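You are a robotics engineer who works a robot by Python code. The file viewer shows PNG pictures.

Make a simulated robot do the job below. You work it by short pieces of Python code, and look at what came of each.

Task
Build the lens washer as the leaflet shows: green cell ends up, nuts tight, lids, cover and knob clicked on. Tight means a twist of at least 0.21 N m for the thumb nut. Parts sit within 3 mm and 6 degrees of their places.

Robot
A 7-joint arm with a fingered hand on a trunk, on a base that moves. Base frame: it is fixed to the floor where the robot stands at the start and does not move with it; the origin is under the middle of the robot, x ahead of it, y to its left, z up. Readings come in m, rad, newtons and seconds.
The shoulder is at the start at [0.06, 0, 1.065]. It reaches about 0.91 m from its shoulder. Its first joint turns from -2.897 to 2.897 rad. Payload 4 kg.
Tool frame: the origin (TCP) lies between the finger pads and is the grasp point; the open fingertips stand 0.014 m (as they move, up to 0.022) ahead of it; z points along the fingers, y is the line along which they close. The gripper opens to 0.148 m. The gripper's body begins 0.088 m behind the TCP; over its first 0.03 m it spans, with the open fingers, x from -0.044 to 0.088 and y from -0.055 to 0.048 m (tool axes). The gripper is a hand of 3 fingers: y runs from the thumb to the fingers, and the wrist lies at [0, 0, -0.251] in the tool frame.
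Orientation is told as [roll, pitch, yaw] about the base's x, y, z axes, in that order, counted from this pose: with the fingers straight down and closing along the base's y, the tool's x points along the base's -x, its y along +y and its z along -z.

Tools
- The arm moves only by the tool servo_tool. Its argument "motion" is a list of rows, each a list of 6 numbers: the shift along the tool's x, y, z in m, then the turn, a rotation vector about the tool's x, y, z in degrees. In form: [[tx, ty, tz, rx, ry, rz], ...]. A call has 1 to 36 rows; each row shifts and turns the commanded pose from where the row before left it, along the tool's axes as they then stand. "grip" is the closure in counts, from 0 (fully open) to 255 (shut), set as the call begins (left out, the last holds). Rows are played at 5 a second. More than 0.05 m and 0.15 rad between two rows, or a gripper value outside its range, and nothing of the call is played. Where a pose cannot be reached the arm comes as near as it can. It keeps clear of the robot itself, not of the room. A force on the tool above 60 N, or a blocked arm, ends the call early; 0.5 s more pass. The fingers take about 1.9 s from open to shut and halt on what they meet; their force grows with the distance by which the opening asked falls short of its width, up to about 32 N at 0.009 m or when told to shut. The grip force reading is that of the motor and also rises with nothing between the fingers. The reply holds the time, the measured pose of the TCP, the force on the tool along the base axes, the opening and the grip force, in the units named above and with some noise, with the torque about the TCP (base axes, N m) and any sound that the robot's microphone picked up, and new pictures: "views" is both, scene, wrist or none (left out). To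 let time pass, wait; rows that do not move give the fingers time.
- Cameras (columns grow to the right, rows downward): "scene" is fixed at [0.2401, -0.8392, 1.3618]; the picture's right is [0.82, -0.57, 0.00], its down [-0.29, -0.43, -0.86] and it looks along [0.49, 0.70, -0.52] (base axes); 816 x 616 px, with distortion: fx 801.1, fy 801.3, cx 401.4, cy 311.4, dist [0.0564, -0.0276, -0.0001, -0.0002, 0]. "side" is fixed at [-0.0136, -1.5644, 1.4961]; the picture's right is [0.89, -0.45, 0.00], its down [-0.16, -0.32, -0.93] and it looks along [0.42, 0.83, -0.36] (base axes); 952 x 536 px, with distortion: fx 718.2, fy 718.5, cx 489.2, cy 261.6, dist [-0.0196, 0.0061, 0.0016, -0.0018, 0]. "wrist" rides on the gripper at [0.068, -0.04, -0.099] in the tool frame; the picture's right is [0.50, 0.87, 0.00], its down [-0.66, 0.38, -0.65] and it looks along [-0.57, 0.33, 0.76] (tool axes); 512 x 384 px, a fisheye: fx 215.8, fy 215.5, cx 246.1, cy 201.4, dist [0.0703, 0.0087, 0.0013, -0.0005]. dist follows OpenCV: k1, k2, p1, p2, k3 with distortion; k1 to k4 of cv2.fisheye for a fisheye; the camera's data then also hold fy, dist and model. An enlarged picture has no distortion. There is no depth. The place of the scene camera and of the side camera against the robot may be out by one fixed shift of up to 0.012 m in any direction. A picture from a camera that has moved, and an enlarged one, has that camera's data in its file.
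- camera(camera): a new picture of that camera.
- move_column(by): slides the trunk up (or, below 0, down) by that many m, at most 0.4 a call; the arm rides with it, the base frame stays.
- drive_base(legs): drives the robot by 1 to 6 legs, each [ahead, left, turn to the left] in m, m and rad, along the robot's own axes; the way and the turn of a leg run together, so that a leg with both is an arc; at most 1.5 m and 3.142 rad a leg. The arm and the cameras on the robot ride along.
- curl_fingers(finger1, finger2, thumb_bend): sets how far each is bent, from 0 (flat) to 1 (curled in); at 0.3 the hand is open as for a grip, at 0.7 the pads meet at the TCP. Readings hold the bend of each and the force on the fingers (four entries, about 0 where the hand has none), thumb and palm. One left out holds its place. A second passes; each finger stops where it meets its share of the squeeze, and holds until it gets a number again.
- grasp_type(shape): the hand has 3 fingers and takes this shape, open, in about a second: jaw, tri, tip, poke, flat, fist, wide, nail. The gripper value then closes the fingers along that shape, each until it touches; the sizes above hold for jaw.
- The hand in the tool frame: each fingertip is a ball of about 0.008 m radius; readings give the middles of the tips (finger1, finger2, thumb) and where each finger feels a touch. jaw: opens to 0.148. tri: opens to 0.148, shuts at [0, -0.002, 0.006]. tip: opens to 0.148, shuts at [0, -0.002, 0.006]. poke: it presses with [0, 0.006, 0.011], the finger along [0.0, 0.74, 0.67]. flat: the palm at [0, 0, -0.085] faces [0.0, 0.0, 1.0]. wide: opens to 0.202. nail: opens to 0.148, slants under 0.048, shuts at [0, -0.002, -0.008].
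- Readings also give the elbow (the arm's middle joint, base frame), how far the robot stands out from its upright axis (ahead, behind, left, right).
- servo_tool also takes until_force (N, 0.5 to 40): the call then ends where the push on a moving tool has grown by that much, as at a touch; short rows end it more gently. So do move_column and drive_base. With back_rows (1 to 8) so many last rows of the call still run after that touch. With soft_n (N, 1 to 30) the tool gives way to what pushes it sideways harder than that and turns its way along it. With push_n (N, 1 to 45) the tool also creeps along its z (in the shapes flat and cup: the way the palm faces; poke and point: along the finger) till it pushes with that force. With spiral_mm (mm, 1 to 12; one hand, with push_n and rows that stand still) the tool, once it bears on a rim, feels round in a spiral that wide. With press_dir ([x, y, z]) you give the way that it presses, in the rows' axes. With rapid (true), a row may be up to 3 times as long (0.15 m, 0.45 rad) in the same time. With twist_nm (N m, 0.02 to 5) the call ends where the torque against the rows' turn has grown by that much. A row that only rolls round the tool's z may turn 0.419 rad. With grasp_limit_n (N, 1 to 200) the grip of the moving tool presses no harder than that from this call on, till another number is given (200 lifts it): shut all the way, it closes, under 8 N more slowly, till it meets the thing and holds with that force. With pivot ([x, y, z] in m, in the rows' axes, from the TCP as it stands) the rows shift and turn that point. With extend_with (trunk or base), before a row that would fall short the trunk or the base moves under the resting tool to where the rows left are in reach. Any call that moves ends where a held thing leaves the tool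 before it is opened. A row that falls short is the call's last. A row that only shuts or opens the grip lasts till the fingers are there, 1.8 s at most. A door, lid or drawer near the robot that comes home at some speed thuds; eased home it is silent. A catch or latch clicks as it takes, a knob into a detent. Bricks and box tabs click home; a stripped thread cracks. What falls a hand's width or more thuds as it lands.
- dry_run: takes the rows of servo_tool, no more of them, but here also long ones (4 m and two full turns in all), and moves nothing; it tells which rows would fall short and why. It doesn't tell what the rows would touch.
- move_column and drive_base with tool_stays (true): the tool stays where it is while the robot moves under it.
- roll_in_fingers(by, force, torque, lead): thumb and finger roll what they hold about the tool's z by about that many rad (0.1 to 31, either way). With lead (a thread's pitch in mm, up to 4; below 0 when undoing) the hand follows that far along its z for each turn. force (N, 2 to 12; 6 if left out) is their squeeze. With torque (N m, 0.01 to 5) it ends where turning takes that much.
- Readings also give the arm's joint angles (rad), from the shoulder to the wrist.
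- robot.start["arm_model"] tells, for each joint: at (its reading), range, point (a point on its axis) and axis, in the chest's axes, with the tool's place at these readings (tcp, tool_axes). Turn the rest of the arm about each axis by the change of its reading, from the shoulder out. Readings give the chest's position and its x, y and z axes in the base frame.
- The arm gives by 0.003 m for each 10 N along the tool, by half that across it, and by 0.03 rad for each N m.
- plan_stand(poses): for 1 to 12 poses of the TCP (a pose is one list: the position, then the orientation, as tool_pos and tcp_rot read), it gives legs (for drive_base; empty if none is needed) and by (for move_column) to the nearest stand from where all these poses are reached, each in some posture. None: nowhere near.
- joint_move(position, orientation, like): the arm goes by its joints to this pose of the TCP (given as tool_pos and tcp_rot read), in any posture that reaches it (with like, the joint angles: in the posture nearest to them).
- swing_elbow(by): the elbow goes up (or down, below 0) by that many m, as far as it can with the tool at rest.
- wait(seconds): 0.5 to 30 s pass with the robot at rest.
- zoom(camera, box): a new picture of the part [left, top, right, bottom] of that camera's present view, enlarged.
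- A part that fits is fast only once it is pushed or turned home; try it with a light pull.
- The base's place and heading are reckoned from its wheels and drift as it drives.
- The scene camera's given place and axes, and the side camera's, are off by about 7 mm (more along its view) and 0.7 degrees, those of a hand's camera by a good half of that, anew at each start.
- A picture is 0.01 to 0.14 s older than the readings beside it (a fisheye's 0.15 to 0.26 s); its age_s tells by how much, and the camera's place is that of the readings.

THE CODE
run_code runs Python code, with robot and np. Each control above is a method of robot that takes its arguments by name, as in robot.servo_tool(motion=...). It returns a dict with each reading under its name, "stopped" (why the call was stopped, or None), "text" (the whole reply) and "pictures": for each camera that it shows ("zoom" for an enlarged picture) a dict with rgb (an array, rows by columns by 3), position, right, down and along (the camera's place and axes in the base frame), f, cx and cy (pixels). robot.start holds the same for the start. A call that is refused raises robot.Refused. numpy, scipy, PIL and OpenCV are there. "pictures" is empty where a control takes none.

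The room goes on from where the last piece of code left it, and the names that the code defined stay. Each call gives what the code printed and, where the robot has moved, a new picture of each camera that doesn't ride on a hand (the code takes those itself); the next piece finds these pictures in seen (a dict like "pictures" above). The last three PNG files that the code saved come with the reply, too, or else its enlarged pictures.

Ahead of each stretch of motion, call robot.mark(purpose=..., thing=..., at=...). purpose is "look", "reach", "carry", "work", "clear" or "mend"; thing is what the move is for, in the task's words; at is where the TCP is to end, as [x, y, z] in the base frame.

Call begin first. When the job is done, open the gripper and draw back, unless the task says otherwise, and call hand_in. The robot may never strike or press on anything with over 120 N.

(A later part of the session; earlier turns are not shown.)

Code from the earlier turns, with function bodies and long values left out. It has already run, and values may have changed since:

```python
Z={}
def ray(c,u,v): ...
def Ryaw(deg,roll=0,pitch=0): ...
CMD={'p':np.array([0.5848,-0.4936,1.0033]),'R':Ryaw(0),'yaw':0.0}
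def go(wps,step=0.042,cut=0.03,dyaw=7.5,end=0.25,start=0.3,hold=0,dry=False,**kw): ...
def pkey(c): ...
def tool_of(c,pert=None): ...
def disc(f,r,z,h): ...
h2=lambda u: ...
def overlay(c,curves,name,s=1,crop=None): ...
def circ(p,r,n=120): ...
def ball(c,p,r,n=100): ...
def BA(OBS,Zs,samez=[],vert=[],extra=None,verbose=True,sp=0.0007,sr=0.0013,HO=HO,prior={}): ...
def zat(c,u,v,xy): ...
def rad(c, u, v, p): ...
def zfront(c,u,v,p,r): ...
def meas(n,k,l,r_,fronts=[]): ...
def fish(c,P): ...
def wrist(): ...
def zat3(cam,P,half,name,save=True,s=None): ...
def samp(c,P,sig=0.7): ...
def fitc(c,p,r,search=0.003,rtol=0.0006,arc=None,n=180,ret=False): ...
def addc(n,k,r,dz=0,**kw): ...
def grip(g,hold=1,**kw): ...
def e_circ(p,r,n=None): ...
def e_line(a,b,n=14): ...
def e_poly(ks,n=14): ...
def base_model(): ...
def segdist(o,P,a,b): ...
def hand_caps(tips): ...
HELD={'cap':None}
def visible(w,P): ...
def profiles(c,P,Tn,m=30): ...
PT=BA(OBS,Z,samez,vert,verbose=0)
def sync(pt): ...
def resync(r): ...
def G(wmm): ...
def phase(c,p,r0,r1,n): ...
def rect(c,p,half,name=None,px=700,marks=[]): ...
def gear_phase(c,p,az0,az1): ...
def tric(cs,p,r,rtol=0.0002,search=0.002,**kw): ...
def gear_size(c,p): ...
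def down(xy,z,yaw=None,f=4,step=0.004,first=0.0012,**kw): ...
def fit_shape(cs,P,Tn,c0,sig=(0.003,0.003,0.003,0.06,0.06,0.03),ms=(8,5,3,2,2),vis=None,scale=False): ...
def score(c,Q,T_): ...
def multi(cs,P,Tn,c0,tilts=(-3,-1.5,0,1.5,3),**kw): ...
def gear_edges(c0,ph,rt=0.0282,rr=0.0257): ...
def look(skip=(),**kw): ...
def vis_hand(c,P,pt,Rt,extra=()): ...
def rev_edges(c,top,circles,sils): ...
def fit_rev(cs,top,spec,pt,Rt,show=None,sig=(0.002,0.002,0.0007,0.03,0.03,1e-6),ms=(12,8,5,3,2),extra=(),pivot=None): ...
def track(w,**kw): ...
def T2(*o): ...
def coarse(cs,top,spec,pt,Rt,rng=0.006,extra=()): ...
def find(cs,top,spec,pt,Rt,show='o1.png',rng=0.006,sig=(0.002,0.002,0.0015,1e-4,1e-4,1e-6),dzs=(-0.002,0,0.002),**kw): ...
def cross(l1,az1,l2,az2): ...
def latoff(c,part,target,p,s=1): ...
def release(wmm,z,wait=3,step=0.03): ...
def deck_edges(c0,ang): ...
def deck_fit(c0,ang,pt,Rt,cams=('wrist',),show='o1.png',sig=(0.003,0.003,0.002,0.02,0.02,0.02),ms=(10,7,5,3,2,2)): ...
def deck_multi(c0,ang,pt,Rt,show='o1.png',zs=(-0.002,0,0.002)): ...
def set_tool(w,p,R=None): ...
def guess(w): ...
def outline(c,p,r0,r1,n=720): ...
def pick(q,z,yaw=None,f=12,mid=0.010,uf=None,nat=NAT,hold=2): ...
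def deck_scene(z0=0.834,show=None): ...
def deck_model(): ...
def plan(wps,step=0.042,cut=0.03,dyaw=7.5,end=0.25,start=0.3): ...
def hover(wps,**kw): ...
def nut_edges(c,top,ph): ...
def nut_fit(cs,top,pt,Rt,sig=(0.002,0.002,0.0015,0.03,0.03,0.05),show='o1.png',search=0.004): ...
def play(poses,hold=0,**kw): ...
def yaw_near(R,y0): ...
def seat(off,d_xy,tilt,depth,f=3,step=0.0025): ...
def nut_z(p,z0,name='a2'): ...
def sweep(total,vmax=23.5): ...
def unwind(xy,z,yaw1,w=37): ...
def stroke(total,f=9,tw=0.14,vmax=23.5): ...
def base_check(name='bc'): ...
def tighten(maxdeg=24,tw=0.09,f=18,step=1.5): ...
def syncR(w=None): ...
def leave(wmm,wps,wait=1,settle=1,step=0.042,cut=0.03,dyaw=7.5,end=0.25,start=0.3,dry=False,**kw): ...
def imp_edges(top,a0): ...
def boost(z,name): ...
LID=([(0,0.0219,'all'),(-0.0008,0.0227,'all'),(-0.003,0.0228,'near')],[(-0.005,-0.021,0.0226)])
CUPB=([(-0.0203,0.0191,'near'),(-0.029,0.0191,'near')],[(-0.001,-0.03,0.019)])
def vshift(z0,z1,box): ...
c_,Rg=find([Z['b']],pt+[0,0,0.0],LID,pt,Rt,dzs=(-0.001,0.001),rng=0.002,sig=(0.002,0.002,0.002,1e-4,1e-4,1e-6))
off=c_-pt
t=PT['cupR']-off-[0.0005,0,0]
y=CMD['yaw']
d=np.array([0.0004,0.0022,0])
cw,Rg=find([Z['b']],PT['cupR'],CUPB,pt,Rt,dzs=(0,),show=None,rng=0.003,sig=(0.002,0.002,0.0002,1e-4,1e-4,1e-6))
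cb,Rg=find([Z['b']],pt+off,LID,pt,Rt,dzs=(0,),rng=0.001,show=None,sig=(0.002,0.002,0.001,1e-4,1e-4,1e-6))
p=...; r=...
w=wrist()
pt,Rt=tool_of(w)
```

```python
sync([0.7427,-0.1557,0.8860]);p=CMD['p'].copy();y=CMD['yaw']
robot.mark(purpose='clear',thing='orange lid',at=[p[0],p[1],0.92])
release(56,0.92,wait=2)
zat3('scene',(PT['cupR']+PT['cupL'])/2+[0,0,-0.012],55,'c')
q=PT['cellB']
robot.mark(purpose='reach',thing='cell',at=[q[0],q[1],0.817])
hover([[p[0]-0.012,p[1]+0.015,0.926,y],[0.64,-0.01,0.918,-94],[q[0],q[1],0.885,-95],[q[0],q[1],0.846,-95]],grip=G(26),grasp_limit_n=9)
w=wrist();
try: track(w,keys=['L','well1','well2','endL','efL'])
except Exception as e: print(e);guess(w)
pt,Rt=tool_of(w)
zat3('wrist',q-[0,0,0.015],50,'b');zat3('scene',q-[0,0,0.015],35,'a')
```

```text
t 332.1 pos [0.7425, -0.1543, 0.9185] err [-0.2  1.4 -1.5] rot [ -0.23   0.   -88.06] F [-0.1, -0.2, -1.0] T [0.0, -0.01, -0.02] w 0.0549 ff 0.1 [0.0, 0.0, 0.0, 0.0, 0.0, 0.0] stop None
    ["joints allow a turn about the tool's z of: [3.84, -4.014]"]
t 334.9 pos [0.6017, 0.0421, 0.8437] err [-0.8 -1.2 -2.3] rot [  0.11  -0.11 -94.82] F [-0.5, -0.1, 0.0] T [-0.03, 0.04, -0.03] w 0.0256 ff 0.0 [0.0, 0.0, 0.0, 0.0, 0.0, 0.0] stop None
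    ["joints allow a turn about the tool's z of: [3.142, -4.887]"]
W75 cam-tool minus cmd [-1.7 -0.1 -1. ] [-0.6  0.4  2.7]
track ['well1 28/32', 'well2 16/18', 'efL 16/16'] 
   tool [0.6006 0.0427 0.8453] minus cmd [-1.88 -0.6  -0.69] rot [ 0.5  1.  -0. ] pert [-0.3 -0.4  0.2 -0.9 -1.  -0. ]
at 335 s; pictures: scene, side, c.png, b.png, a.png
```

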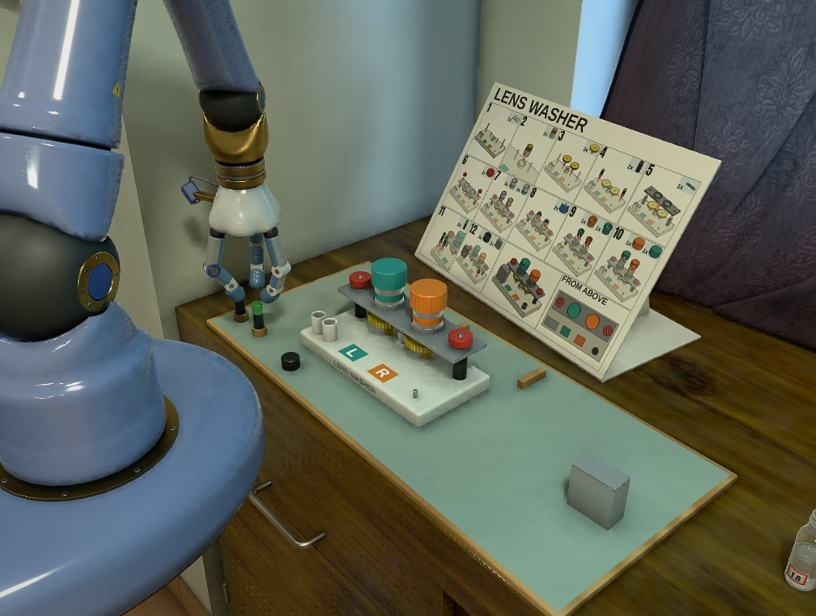

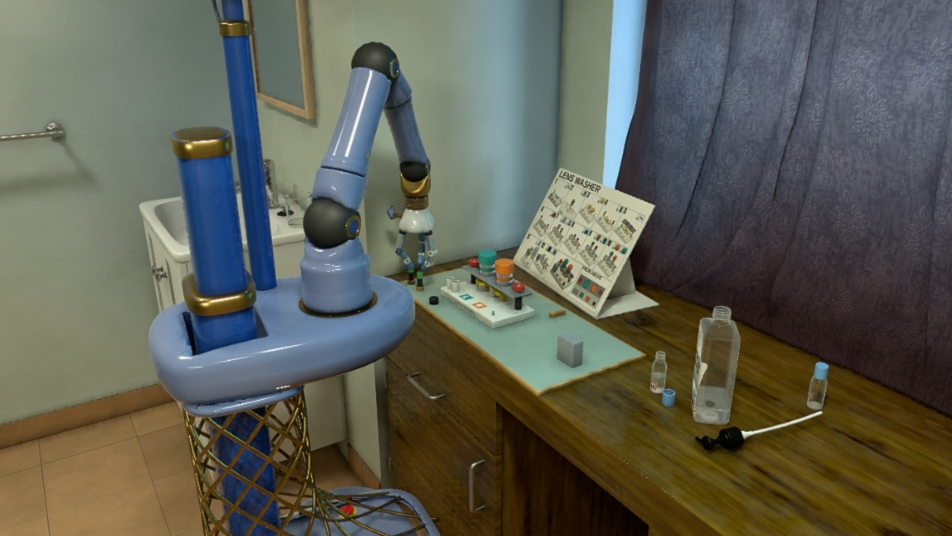

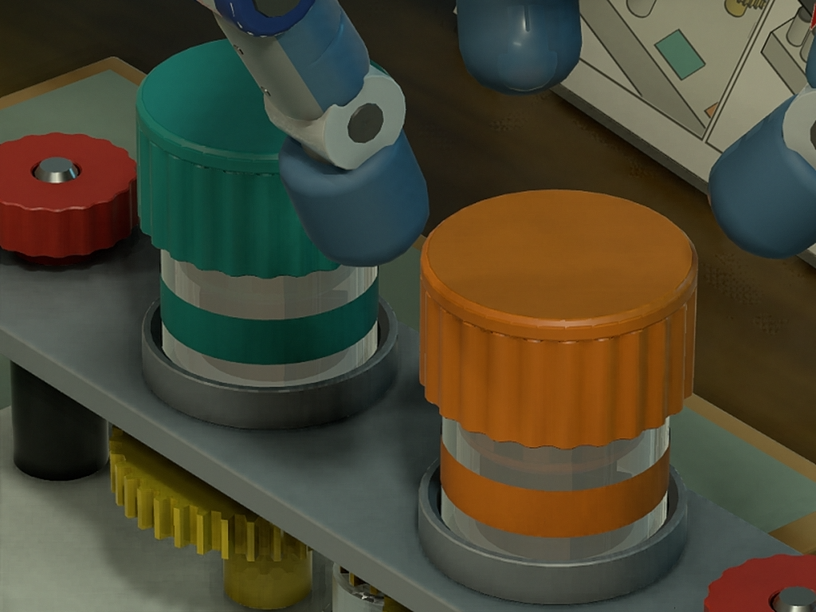

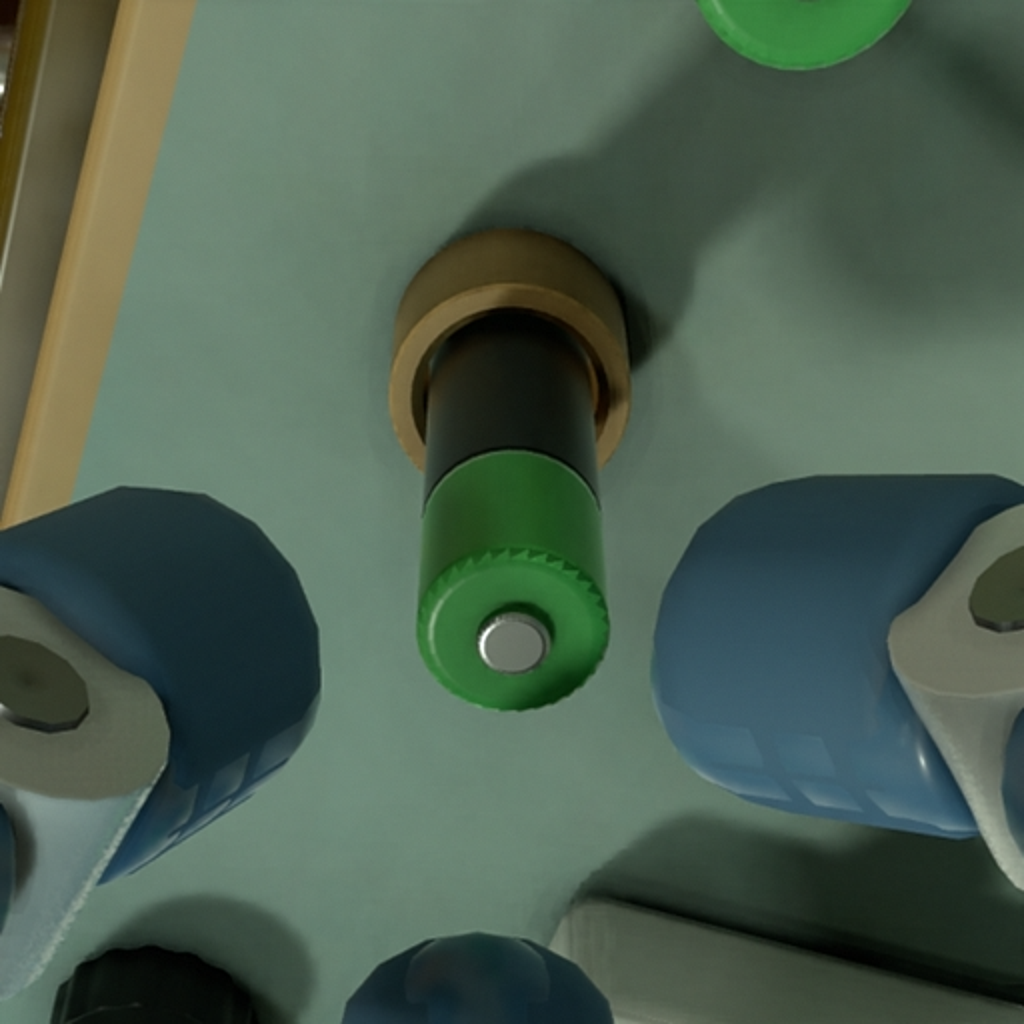

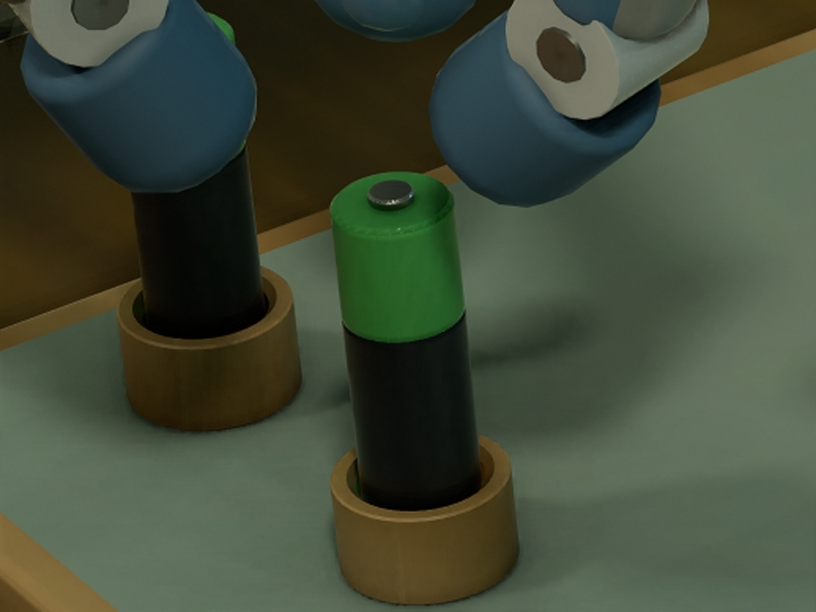

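```python
o1,d1=ray(Z['b'],h2(513),h2(645));o2,d2=ray(Z['a'],391,192)
s=np.linalg.lstsq(np.c_[d1,-d2],o2-o1,rcond=None)[0];top=o1+s[0]*d1;print(top,o2+s[1]*d2,(top-pt)*1000)
print(zfront(Z['a'],398,238,top,0.007),zfront(Z['a'],403,342,top,0.0071),rad(Z['a'],337,280,top),rad(Z['a'],462,280,top))
CELL=([(0,0.0025,'all'),(-0.0017,0.0070,'far'),(-0.0155,0.0071,'near')],[(-0.003,-0.036,0.0071)])
c_,Rg=find([Z['b'],Z['a']],top,CELL,pt,Rt,dzs=(0,),rng=0.001,sig=(0.002,0.002,0.001,0.02,0.02,1e-6))
```

```text
[0.6027 0.0436 0.8165] [0.6026 0.0436 0.8165] [  2.0874   0.9328 -28.7948]
0.8143314737180979 0.8005124744592769 0.007269085107099467 -0.006910506997709535
     dz 0 [-0.12  0.23  0.09] score 1.115
   shape: shift [-0.01  0.02  0.  ] rot deg [0.28 0.02 0.  ] scale -0.0000 inl 0.85
   found [0.6025 0.0438 0.8166] vs start [-0.12  0.24  0.09] vs tool [  1.96   1.17 -28.7 ]
at 335 s; pictures: o1.png
```

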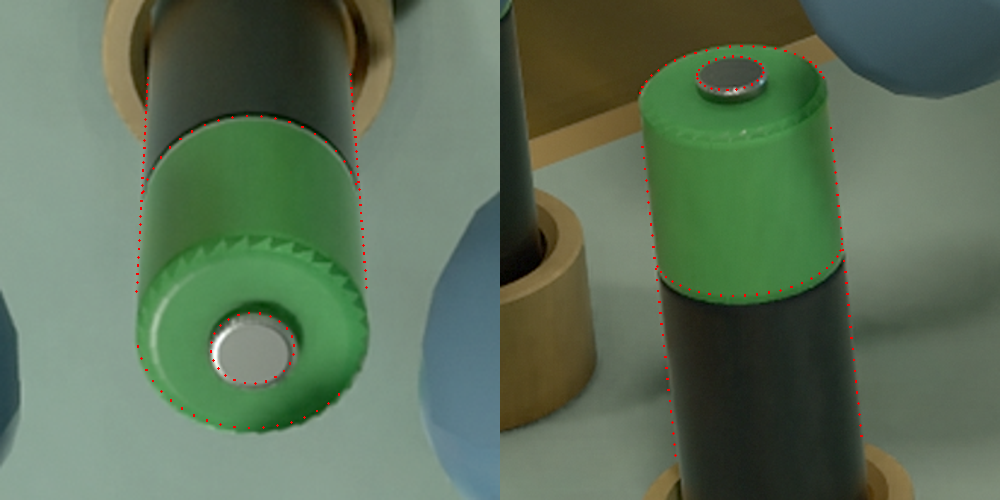

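```python
q=c_.copy();sync(q-(c_-pt));y=CMD['yaw']
t=q-Ryaw(y)@np.array([0,0.0004,0]);t[:2]=CMD['p'][:2]+0.85*(t[:2]-CMD['p'][:2])
r=go([[t[0],t[1],CMD['p'][2]-0.008,y],[t[0],t[1],q[2]+0.0008,y]],step=0.012,cut=0.004,end=0.15,start=0.3)
w=wrist();guess(w);pt,Rt=tool_of(w)
zat3('wrist',q-[0,0,0.012],60,'b',save=False)
c_,Rg=find([Z['b']],q,CELL,pt,Rt,dzs=(0,),rng=0.003,sig=(0.002,0.002,0.001,1e-4,1e-4,1e-6));e=Rt.T@(c_-pt);print(e*1000)
if np.hypot(e[0],e[1]-0.0004)<0.0013:
    r=grip(255,hold=2,grasp_limit_n=9)
    w=wrist();guess(w);pt,Rt=tool_of(w);zat3('wrist',q-[0,0,0.012],60,'b');zat3('scene',q-[0,0,0.015],35,'a')
```

```text
t 336.2 pos [0.6032, 0.0438, 0.814] err [ 1.3  0.1 -3.4] rot [  0.    -0.11 -94.82] F [-0.7, -0.8, -0.2] T [0.04, 0.0, -0.01] w 0.0256 ff 0.0 [0.0, 0.1, 0.0, 0.0, 0.0, 0.1] stop None
    ["joints allow a turn about the tool's z of: [3.142, -4.887]"]
W76 cam-tool minus cmd [ 1.  -0.1 -1.8] [-2.2  2.1  3.7]
     dz 0 [0.98 0.78 0.52] score 0.659
   shape: shift [-0.06  0.14  0.2 ] rot deg [-0. -0.  0.] scale 0.0000 inl 0.82
   found [0.6035 0.0448 0.8173] vs start [0.92 0.92 0.71] vs tool [0.39 1.06 1.33]
[ 1.0833  0.2962 -1.3288]
t 337.8 pos [0.6032, 0.0439, 0.8141] err [ 1.3  0.2 -3.3] rot [  0.11  -0.11 -94.82] F [-0.6, -0.1, -0.1] T [-0.01, 0.01, -0.03] w 0.01 ff 8.7 [8.3, 8.5, 0.0, 0.1, 7.9, 0.0] stop None
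    ['mean force: [-0.23, -0.13, 0.2]', 'touch: [[0.0055, 0.0044, 0.0057], [-0.0055, 0.0039, 0.0062], [-0.0004, -0.007, 0.0057]]', "joints allow a turn about the tool's z of: [3.142, -4.887]"]
   tips r [12.4 12.1 12.7] z [5.4 5.9 6.2] centre [ 0.19 -0.28] dia 8.8
W77 cam-tool minus cmd [ 1.  -0.  -1.6] [-1.7  1.5  3.6]
at 338 s; pictures: scene, side, o1.png, b.png, a.png
```

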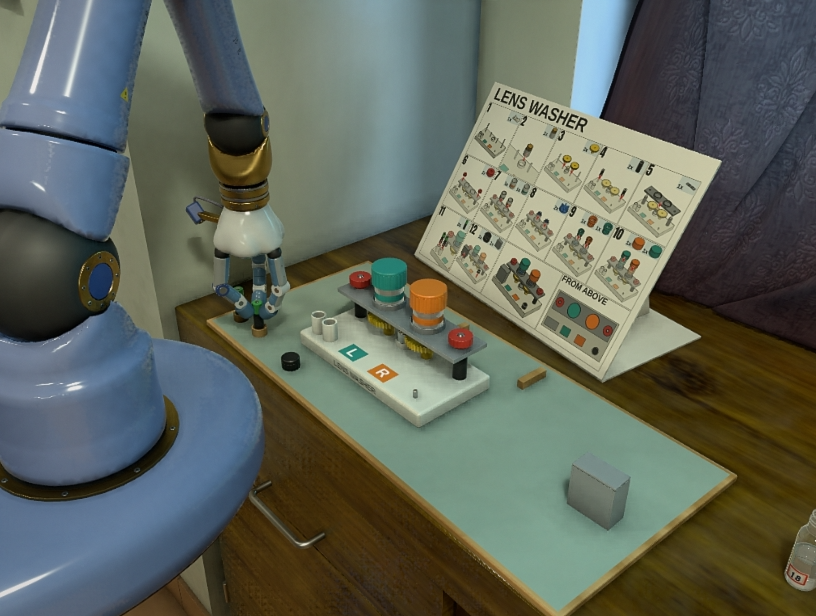

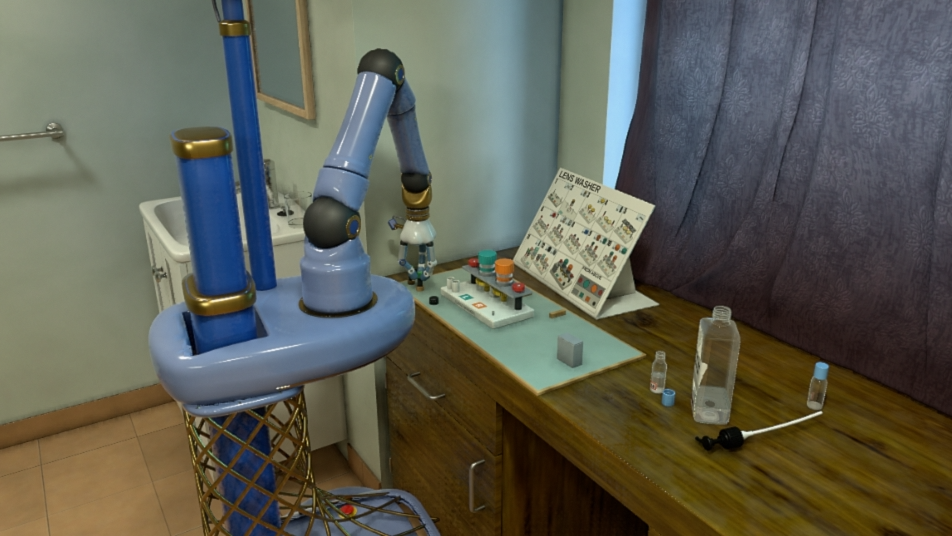

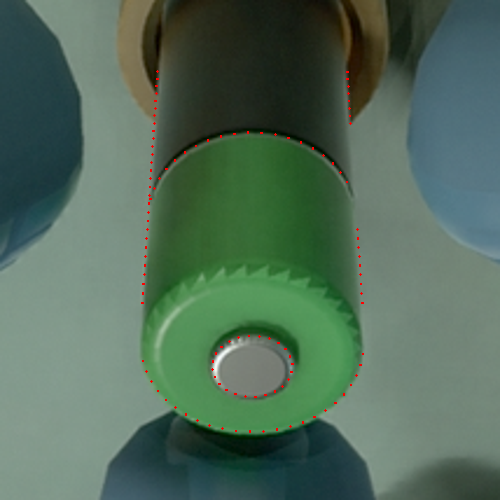

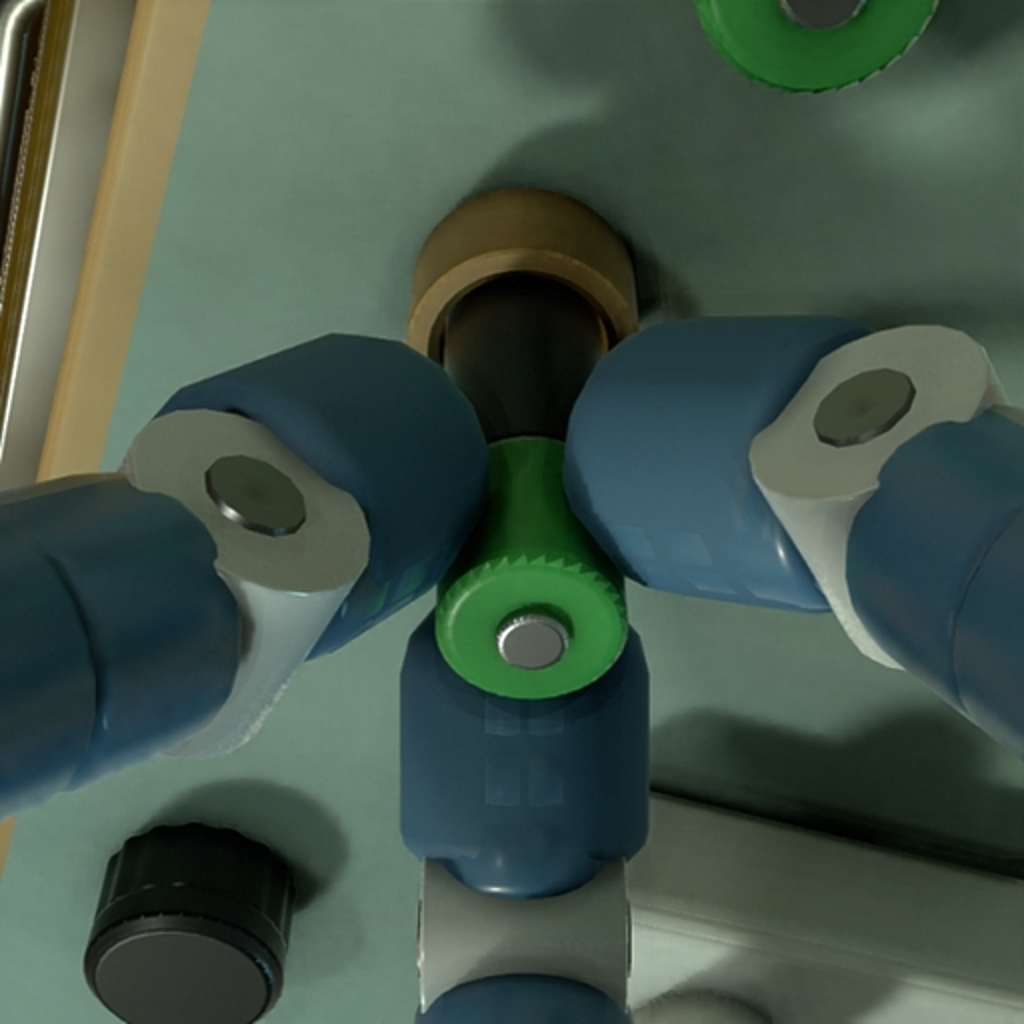

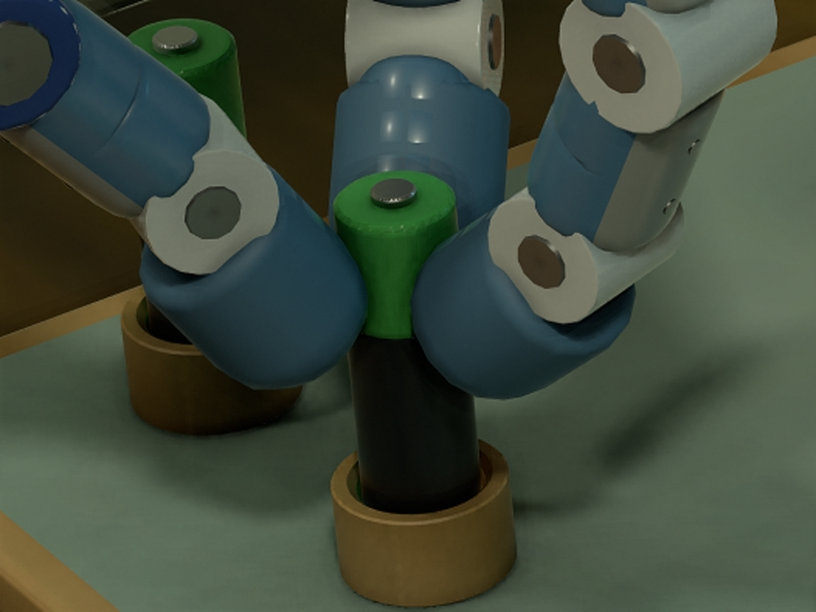

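```python
c_,Rg=find([Z['b']],q+[0.0008,0.0008,0.0005],CELL,pt,Rt,dzs=(0,),rng=0.002,show=None,sig=(0.002,0.002,0.0005,1e-4,1e-4,1e-6))
off=c_-pt;HELD['cap']=(np.array([0,0,0.0]),np.array([0,0,0.047]),0.0085)
t=PT['well2']-off;sync([0.6024,0.0435,0.8155]);p=CMD['p'].copy();y=CMD['yaw']
robot.mark(purpose='carry',thing='cell',at=[t[0],t[1],0.837])
go([[p[0],p[1],p[2]+0.018,y]],step=0.008,start=0.4,end=0.95)
hover([[p[0],p[1],0.886,y],[t[0],t[1],0.886,y],[t[0],t[1],0.8685,y]],start=0.5,cut=0.022,step=0.032)
w=wrist();track(w,keys=['L','R','well1','well2','endL','efL','pin']);pt,Rt=tool_of(w)
zat3('wrist',PT['well2']+[0,0,0.006],40,'b');zat3('scene',PT['well2']+[0,0,0.018],35,'a')
```

```text
dz 0 [ 0.75 -1.18  0.01] score 0.764
   shape: shift [-0.01  0.01  0.01] rot deg [-0.  0. -0.] scale 0.0000 inl 0.88
   found [0.6041 0.0435 0.8171] vs start [ 0.75 -1.17  0.01] vs tool [ 1.04 -0.31  0.99]
t 338.9 pos [0.6029, 0.0446, 0.8328] err [ 0.5  1.1 -0.7] rot [  0.11   0.   -94.82] F [1.0, 0.6, -0.3] T [0.01, 0.04, 0.0] w 0.0099 ff 9.3 [8.3, 8.4, 0.0, 0.1, 7.8, 0.1] stop None
    ['touch: [[0.0061, 0.0042, 0.0053], [-0.0057, 0.0043, 0.0065], [0.0, -0.0071, 0.0065]]', "joints allow a turn about the tool's z of: [3.142, -4.887]"]
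t 341.4 pos [0.6597, -0.0493, 0.8693] err [-0.   1.8  0.8] rot [  0.11  -0.11 -94.82] F [-0.4, -0.4, 0.2] T [0.01, 0.0, 0.0] w 0.0099 ff 9.1 [8.3, 8.5, 0.0, 0.1, 7.6, 0.0] stop None
    ['touch: [[0.0058, 0.0047, 0.0052], [-0.0063, 0.0036, 0.0061], [-0.0004, -0.0074, 0.0057]]', "joints allow a turn about the tool's z of: [3.491, -4.538]"]
W78 cam-tool minus cmd [-0.6  1.6 -0.4] [-0.9  2.1  3.4]
track ['R 2/17', 'well1 31/48', 'well2 9/18', 'endL 1/16'] 
   tool [ 0.6594 -0.051   0.8688] minus cmd [-0.32  0.14  0.33] rot [0.1 1.8 0.2] pert [ 0.1 -1.4  0.6 -0.9 -1.9 -0.4]
at 341 s; pictures: scene, side, b.png, a.png
```

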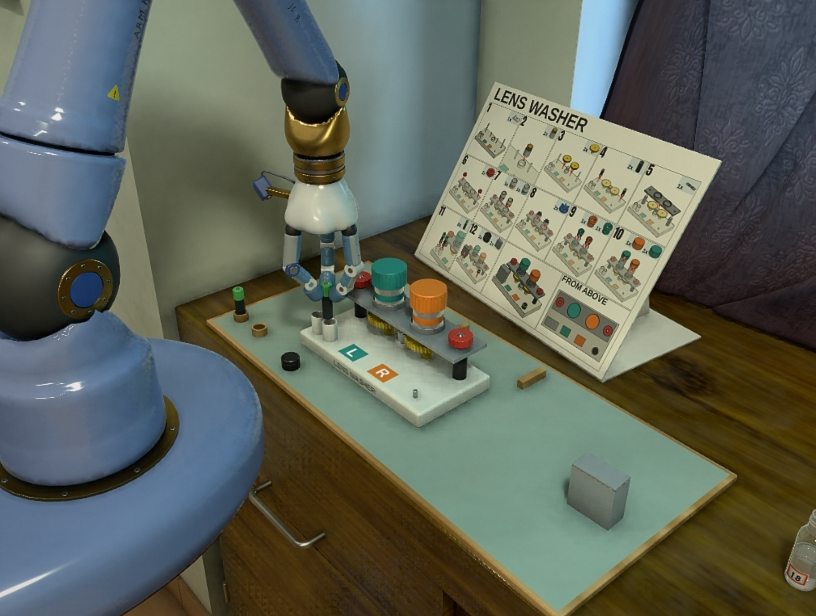

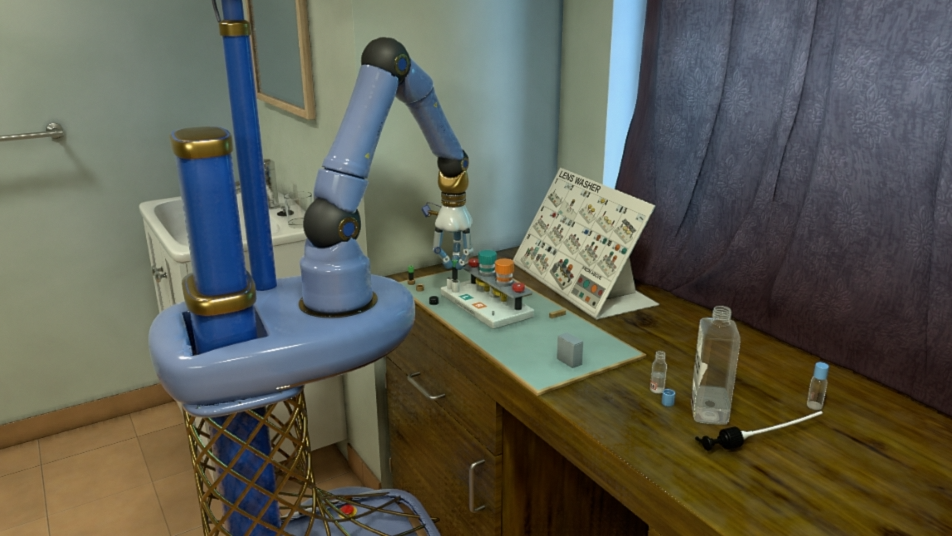

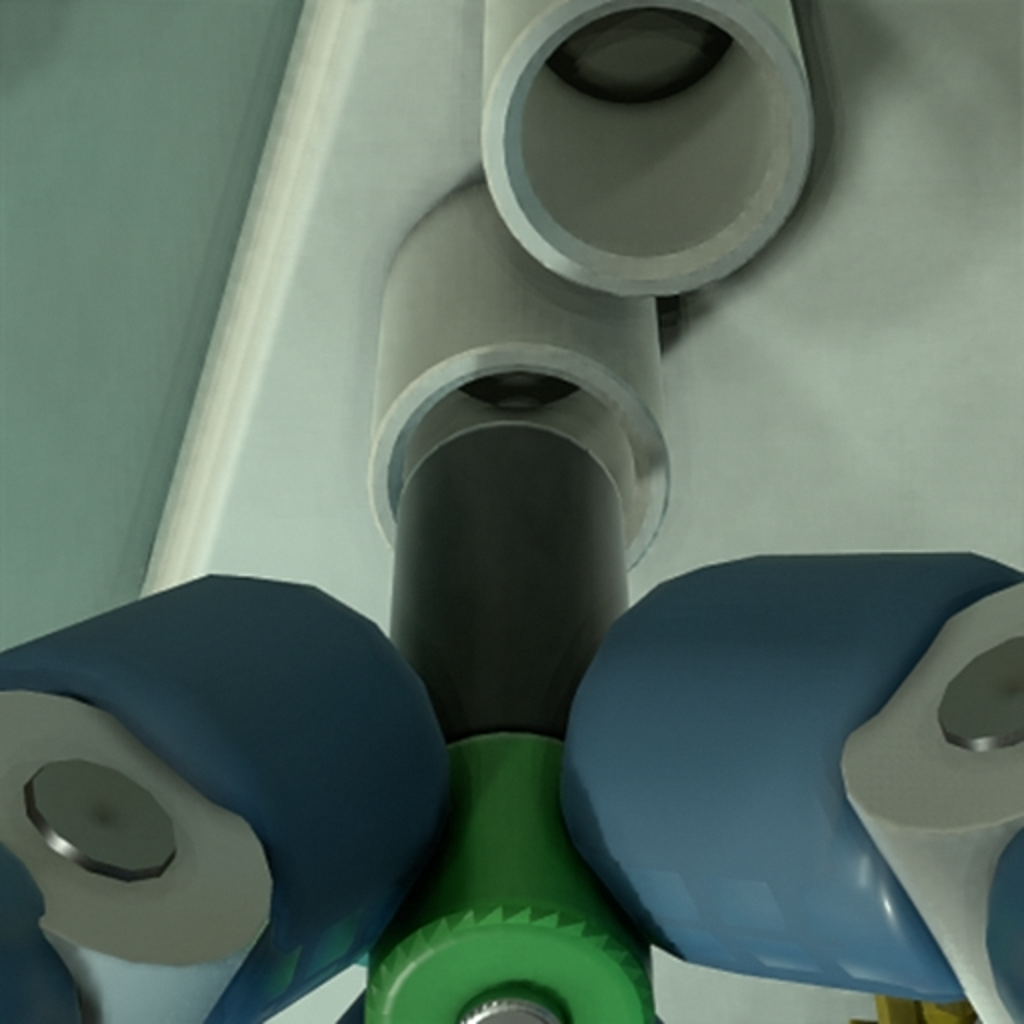

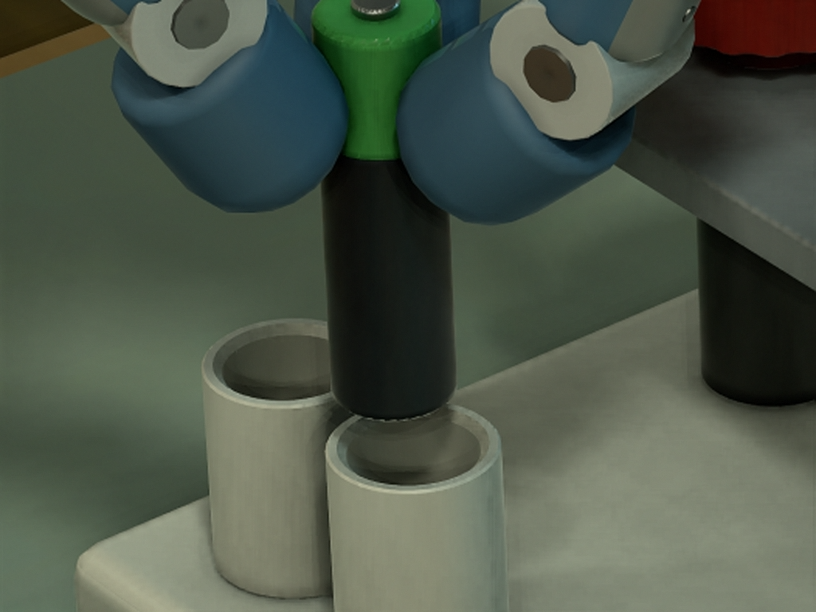

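```python
W2=PT['well2']
l1,a1=latoff(Z['a'],[(331,385),(456,380)],[(326,450),(502,446)],W2)
l2,a2=latoff(Z['b'],[(398,520),(623,520)],[(368,480),(671,480)],W2,2)
print(l1,a1,l2,a2,cross(l1,a1,l2,a2)*1000)
l1t,_=latoff(Z['a'],[(312,25),(441,20)],[(326,450),(502,446)],W2)
l2t,_=latoff(Z['b'],[(366,1005),(654,1005)],[(368,480),(671,480)],W2,2);print('top',cross(l1t,a1,l2t,a2)*1000)
print('bottom z',zfront(Z['a'],395,419,W2+np.r_[cross(l1,a1,l2,a2),0],0.007))
print(fitc(Z['b'],PT['well1'],0.0099,0.002,0.0003),fitc(Z['b'],PT['well1']-[0,0,0.001],0.008,0.002,0.0005))
```

```text
-0.0019106398436199976 -28.22173483055682 0.0005740984905214536 -154.61203995595397 [-1.3549  1.5159]
top [-1.216   1.2586]
bottom z 0.8218416125670549
(array([ 0.6579, -0.0274,  0.8144]), np.float64(0.00984777277182395), np.float64(0.7333333333333333)) (array([ 0.658 , -0.0275,  0.8134]), np.float64(0.007529137599477686), np.float64(0.9388888888888889))
at 341 s; pictures: none, as the robot has not moved
```

```python
p=CMD['p'].copy();d=np.array([0.0011,-0.0012,0])
r=play([(p+d*0.55+[0,0,-0.001],CMD['R']),(p+d+[0,0,-0.0025],CMD['R']),(p+d+[0,0,-0.0038],CMD['R'])])
w=wrist();guess(w);pt,Rt=tool_of(w)
zat3('wrist',PT['well2']+[0,0,0.006],40,'b');zat3('scene',PT['well2']+[0,0,0.018],35,'a')
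```

```text
t 342.3 pos [0.6613, -0.0507, 0.866] err [0.5 1.6 1.3] rot [  0.11  -0.11 -94.82] F [0.1, 0.5, 0.2] T [0.02, -0.02, 0.02] w 0.0099 ff 9.1 [8.4, 8.6, 0.0, 0.1, 7.7, 0.0] stop None
    ['touch: [[0.0069, 0.0038, 0.0058], [-0.006, 0.0035, 0.0058], [-0.0001, -0.0077, 0.0068]]', "joints allow a turn about the tool's z of: [3.491, -4.538]"]
W79 cam-tool minus cmd [-0.9  2.4  1.8] [-2.7 -0.1  3.8]
at 342 s; pictures: scene, side, b.png, a.png
```

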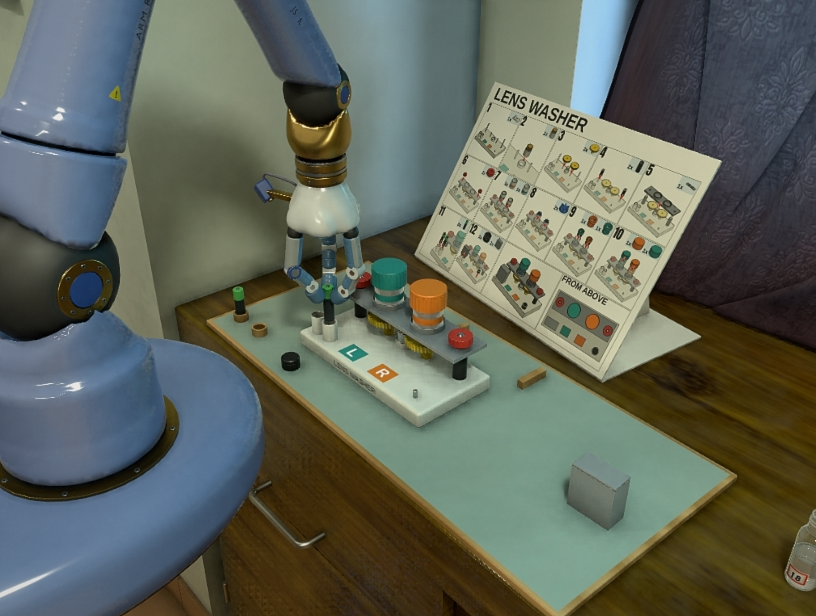

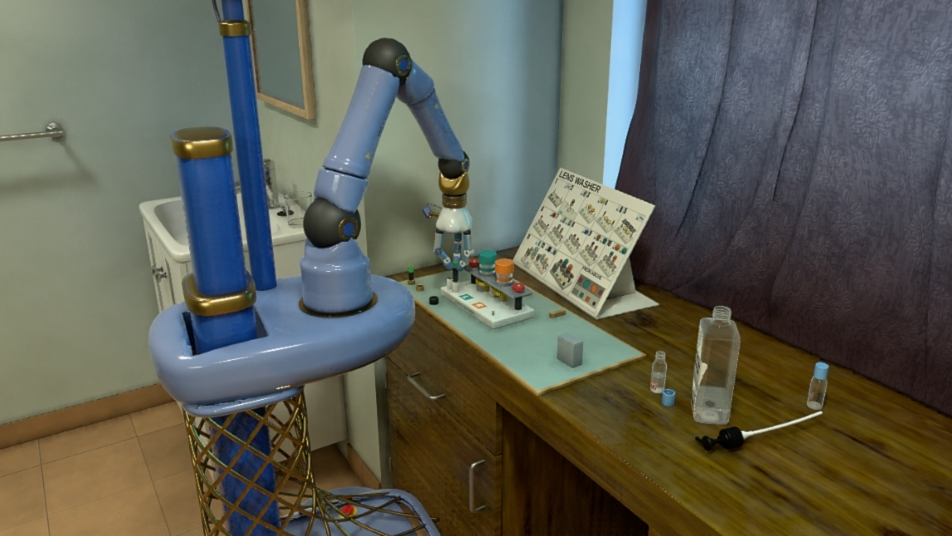

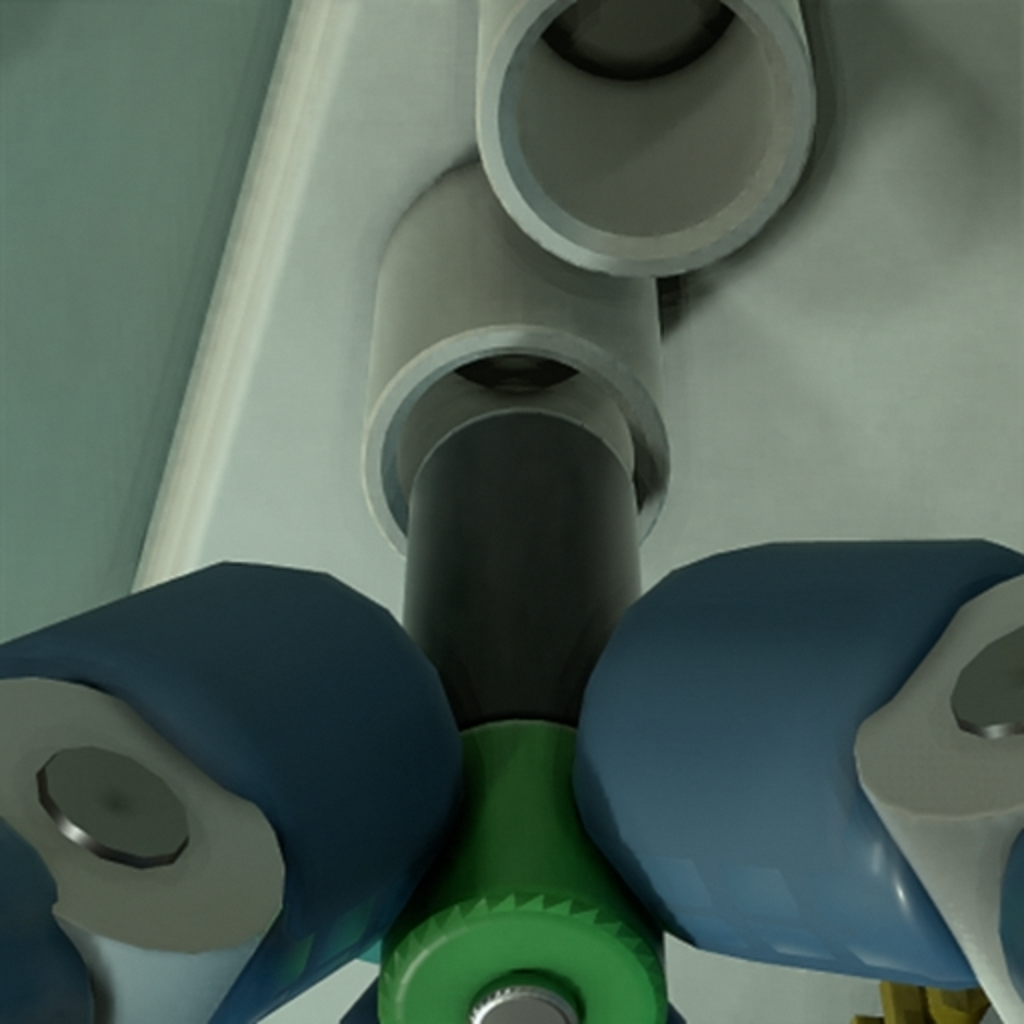

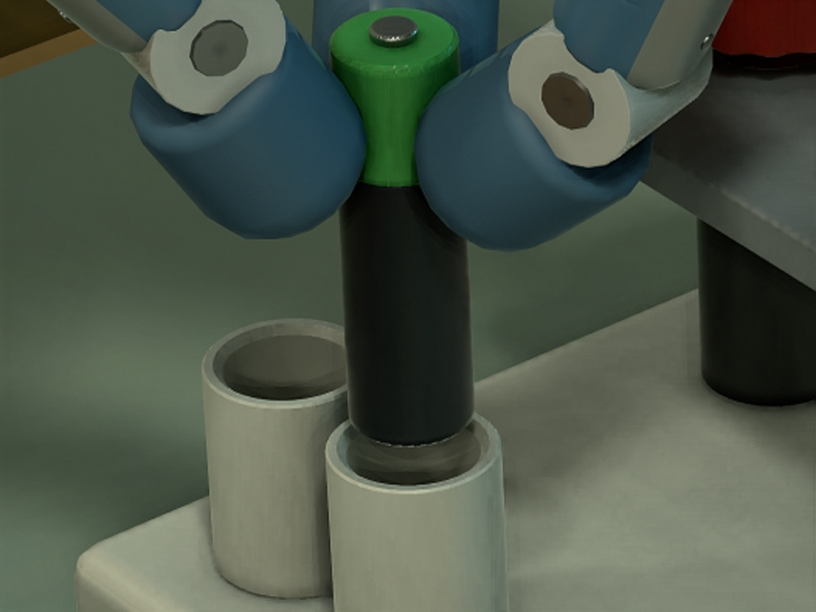

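```python
p=CMD['p'].copy()
r=down([p[0]-0.00015,p[1]-0.0004],p[2]-0.0345,f=3,first=0.0012)
w=wrist();guess(w);pt,Rt=tool_of(w);print(pt)
zat3('wrist',PT['well2']+[0,0,0.006],55,'b');zat3('scene',PT['well2']+[0,0,0.008],40,'a')
```

```text
t 344.8 pos [0.6621, -0.051, 0.8372] err [1.4 1.7 7. ] rot [  0.11  -0.11 -94.82] F [-0.1, -0.5, 1.2] T [-0.04, -0.02, 0.0] w 0.0103 ff 8.7 [8.3, 8.6, 0.0, 0.0, 8.3, 0.1] stop stopped in row 10: the force on the tool changed by as much as was asked; the commanded pose now lies on the row's line, as far along as the tool got
    ['touch: [[0.0052, 0.0034, 0.0045], [-0.0059, 0.0041, 0.0057], [-0.0006, -0.0057, 0.0059]]', "joints allow a turn about the tool's z of: [3.491, -4.538]", "stopped in row 10: the force on the tool changed by as much as was asked; the commanded pose now lies on the row's line, as far along as the tool got"]
W80 cam-tool minus cmd [-1.2  2.1 -1.3] [-2.7  1.4  3.4]
[ 0.6608 -0.0508  0.838 ]
at 345 s; pictures: scene, side, b.png, a.png
```

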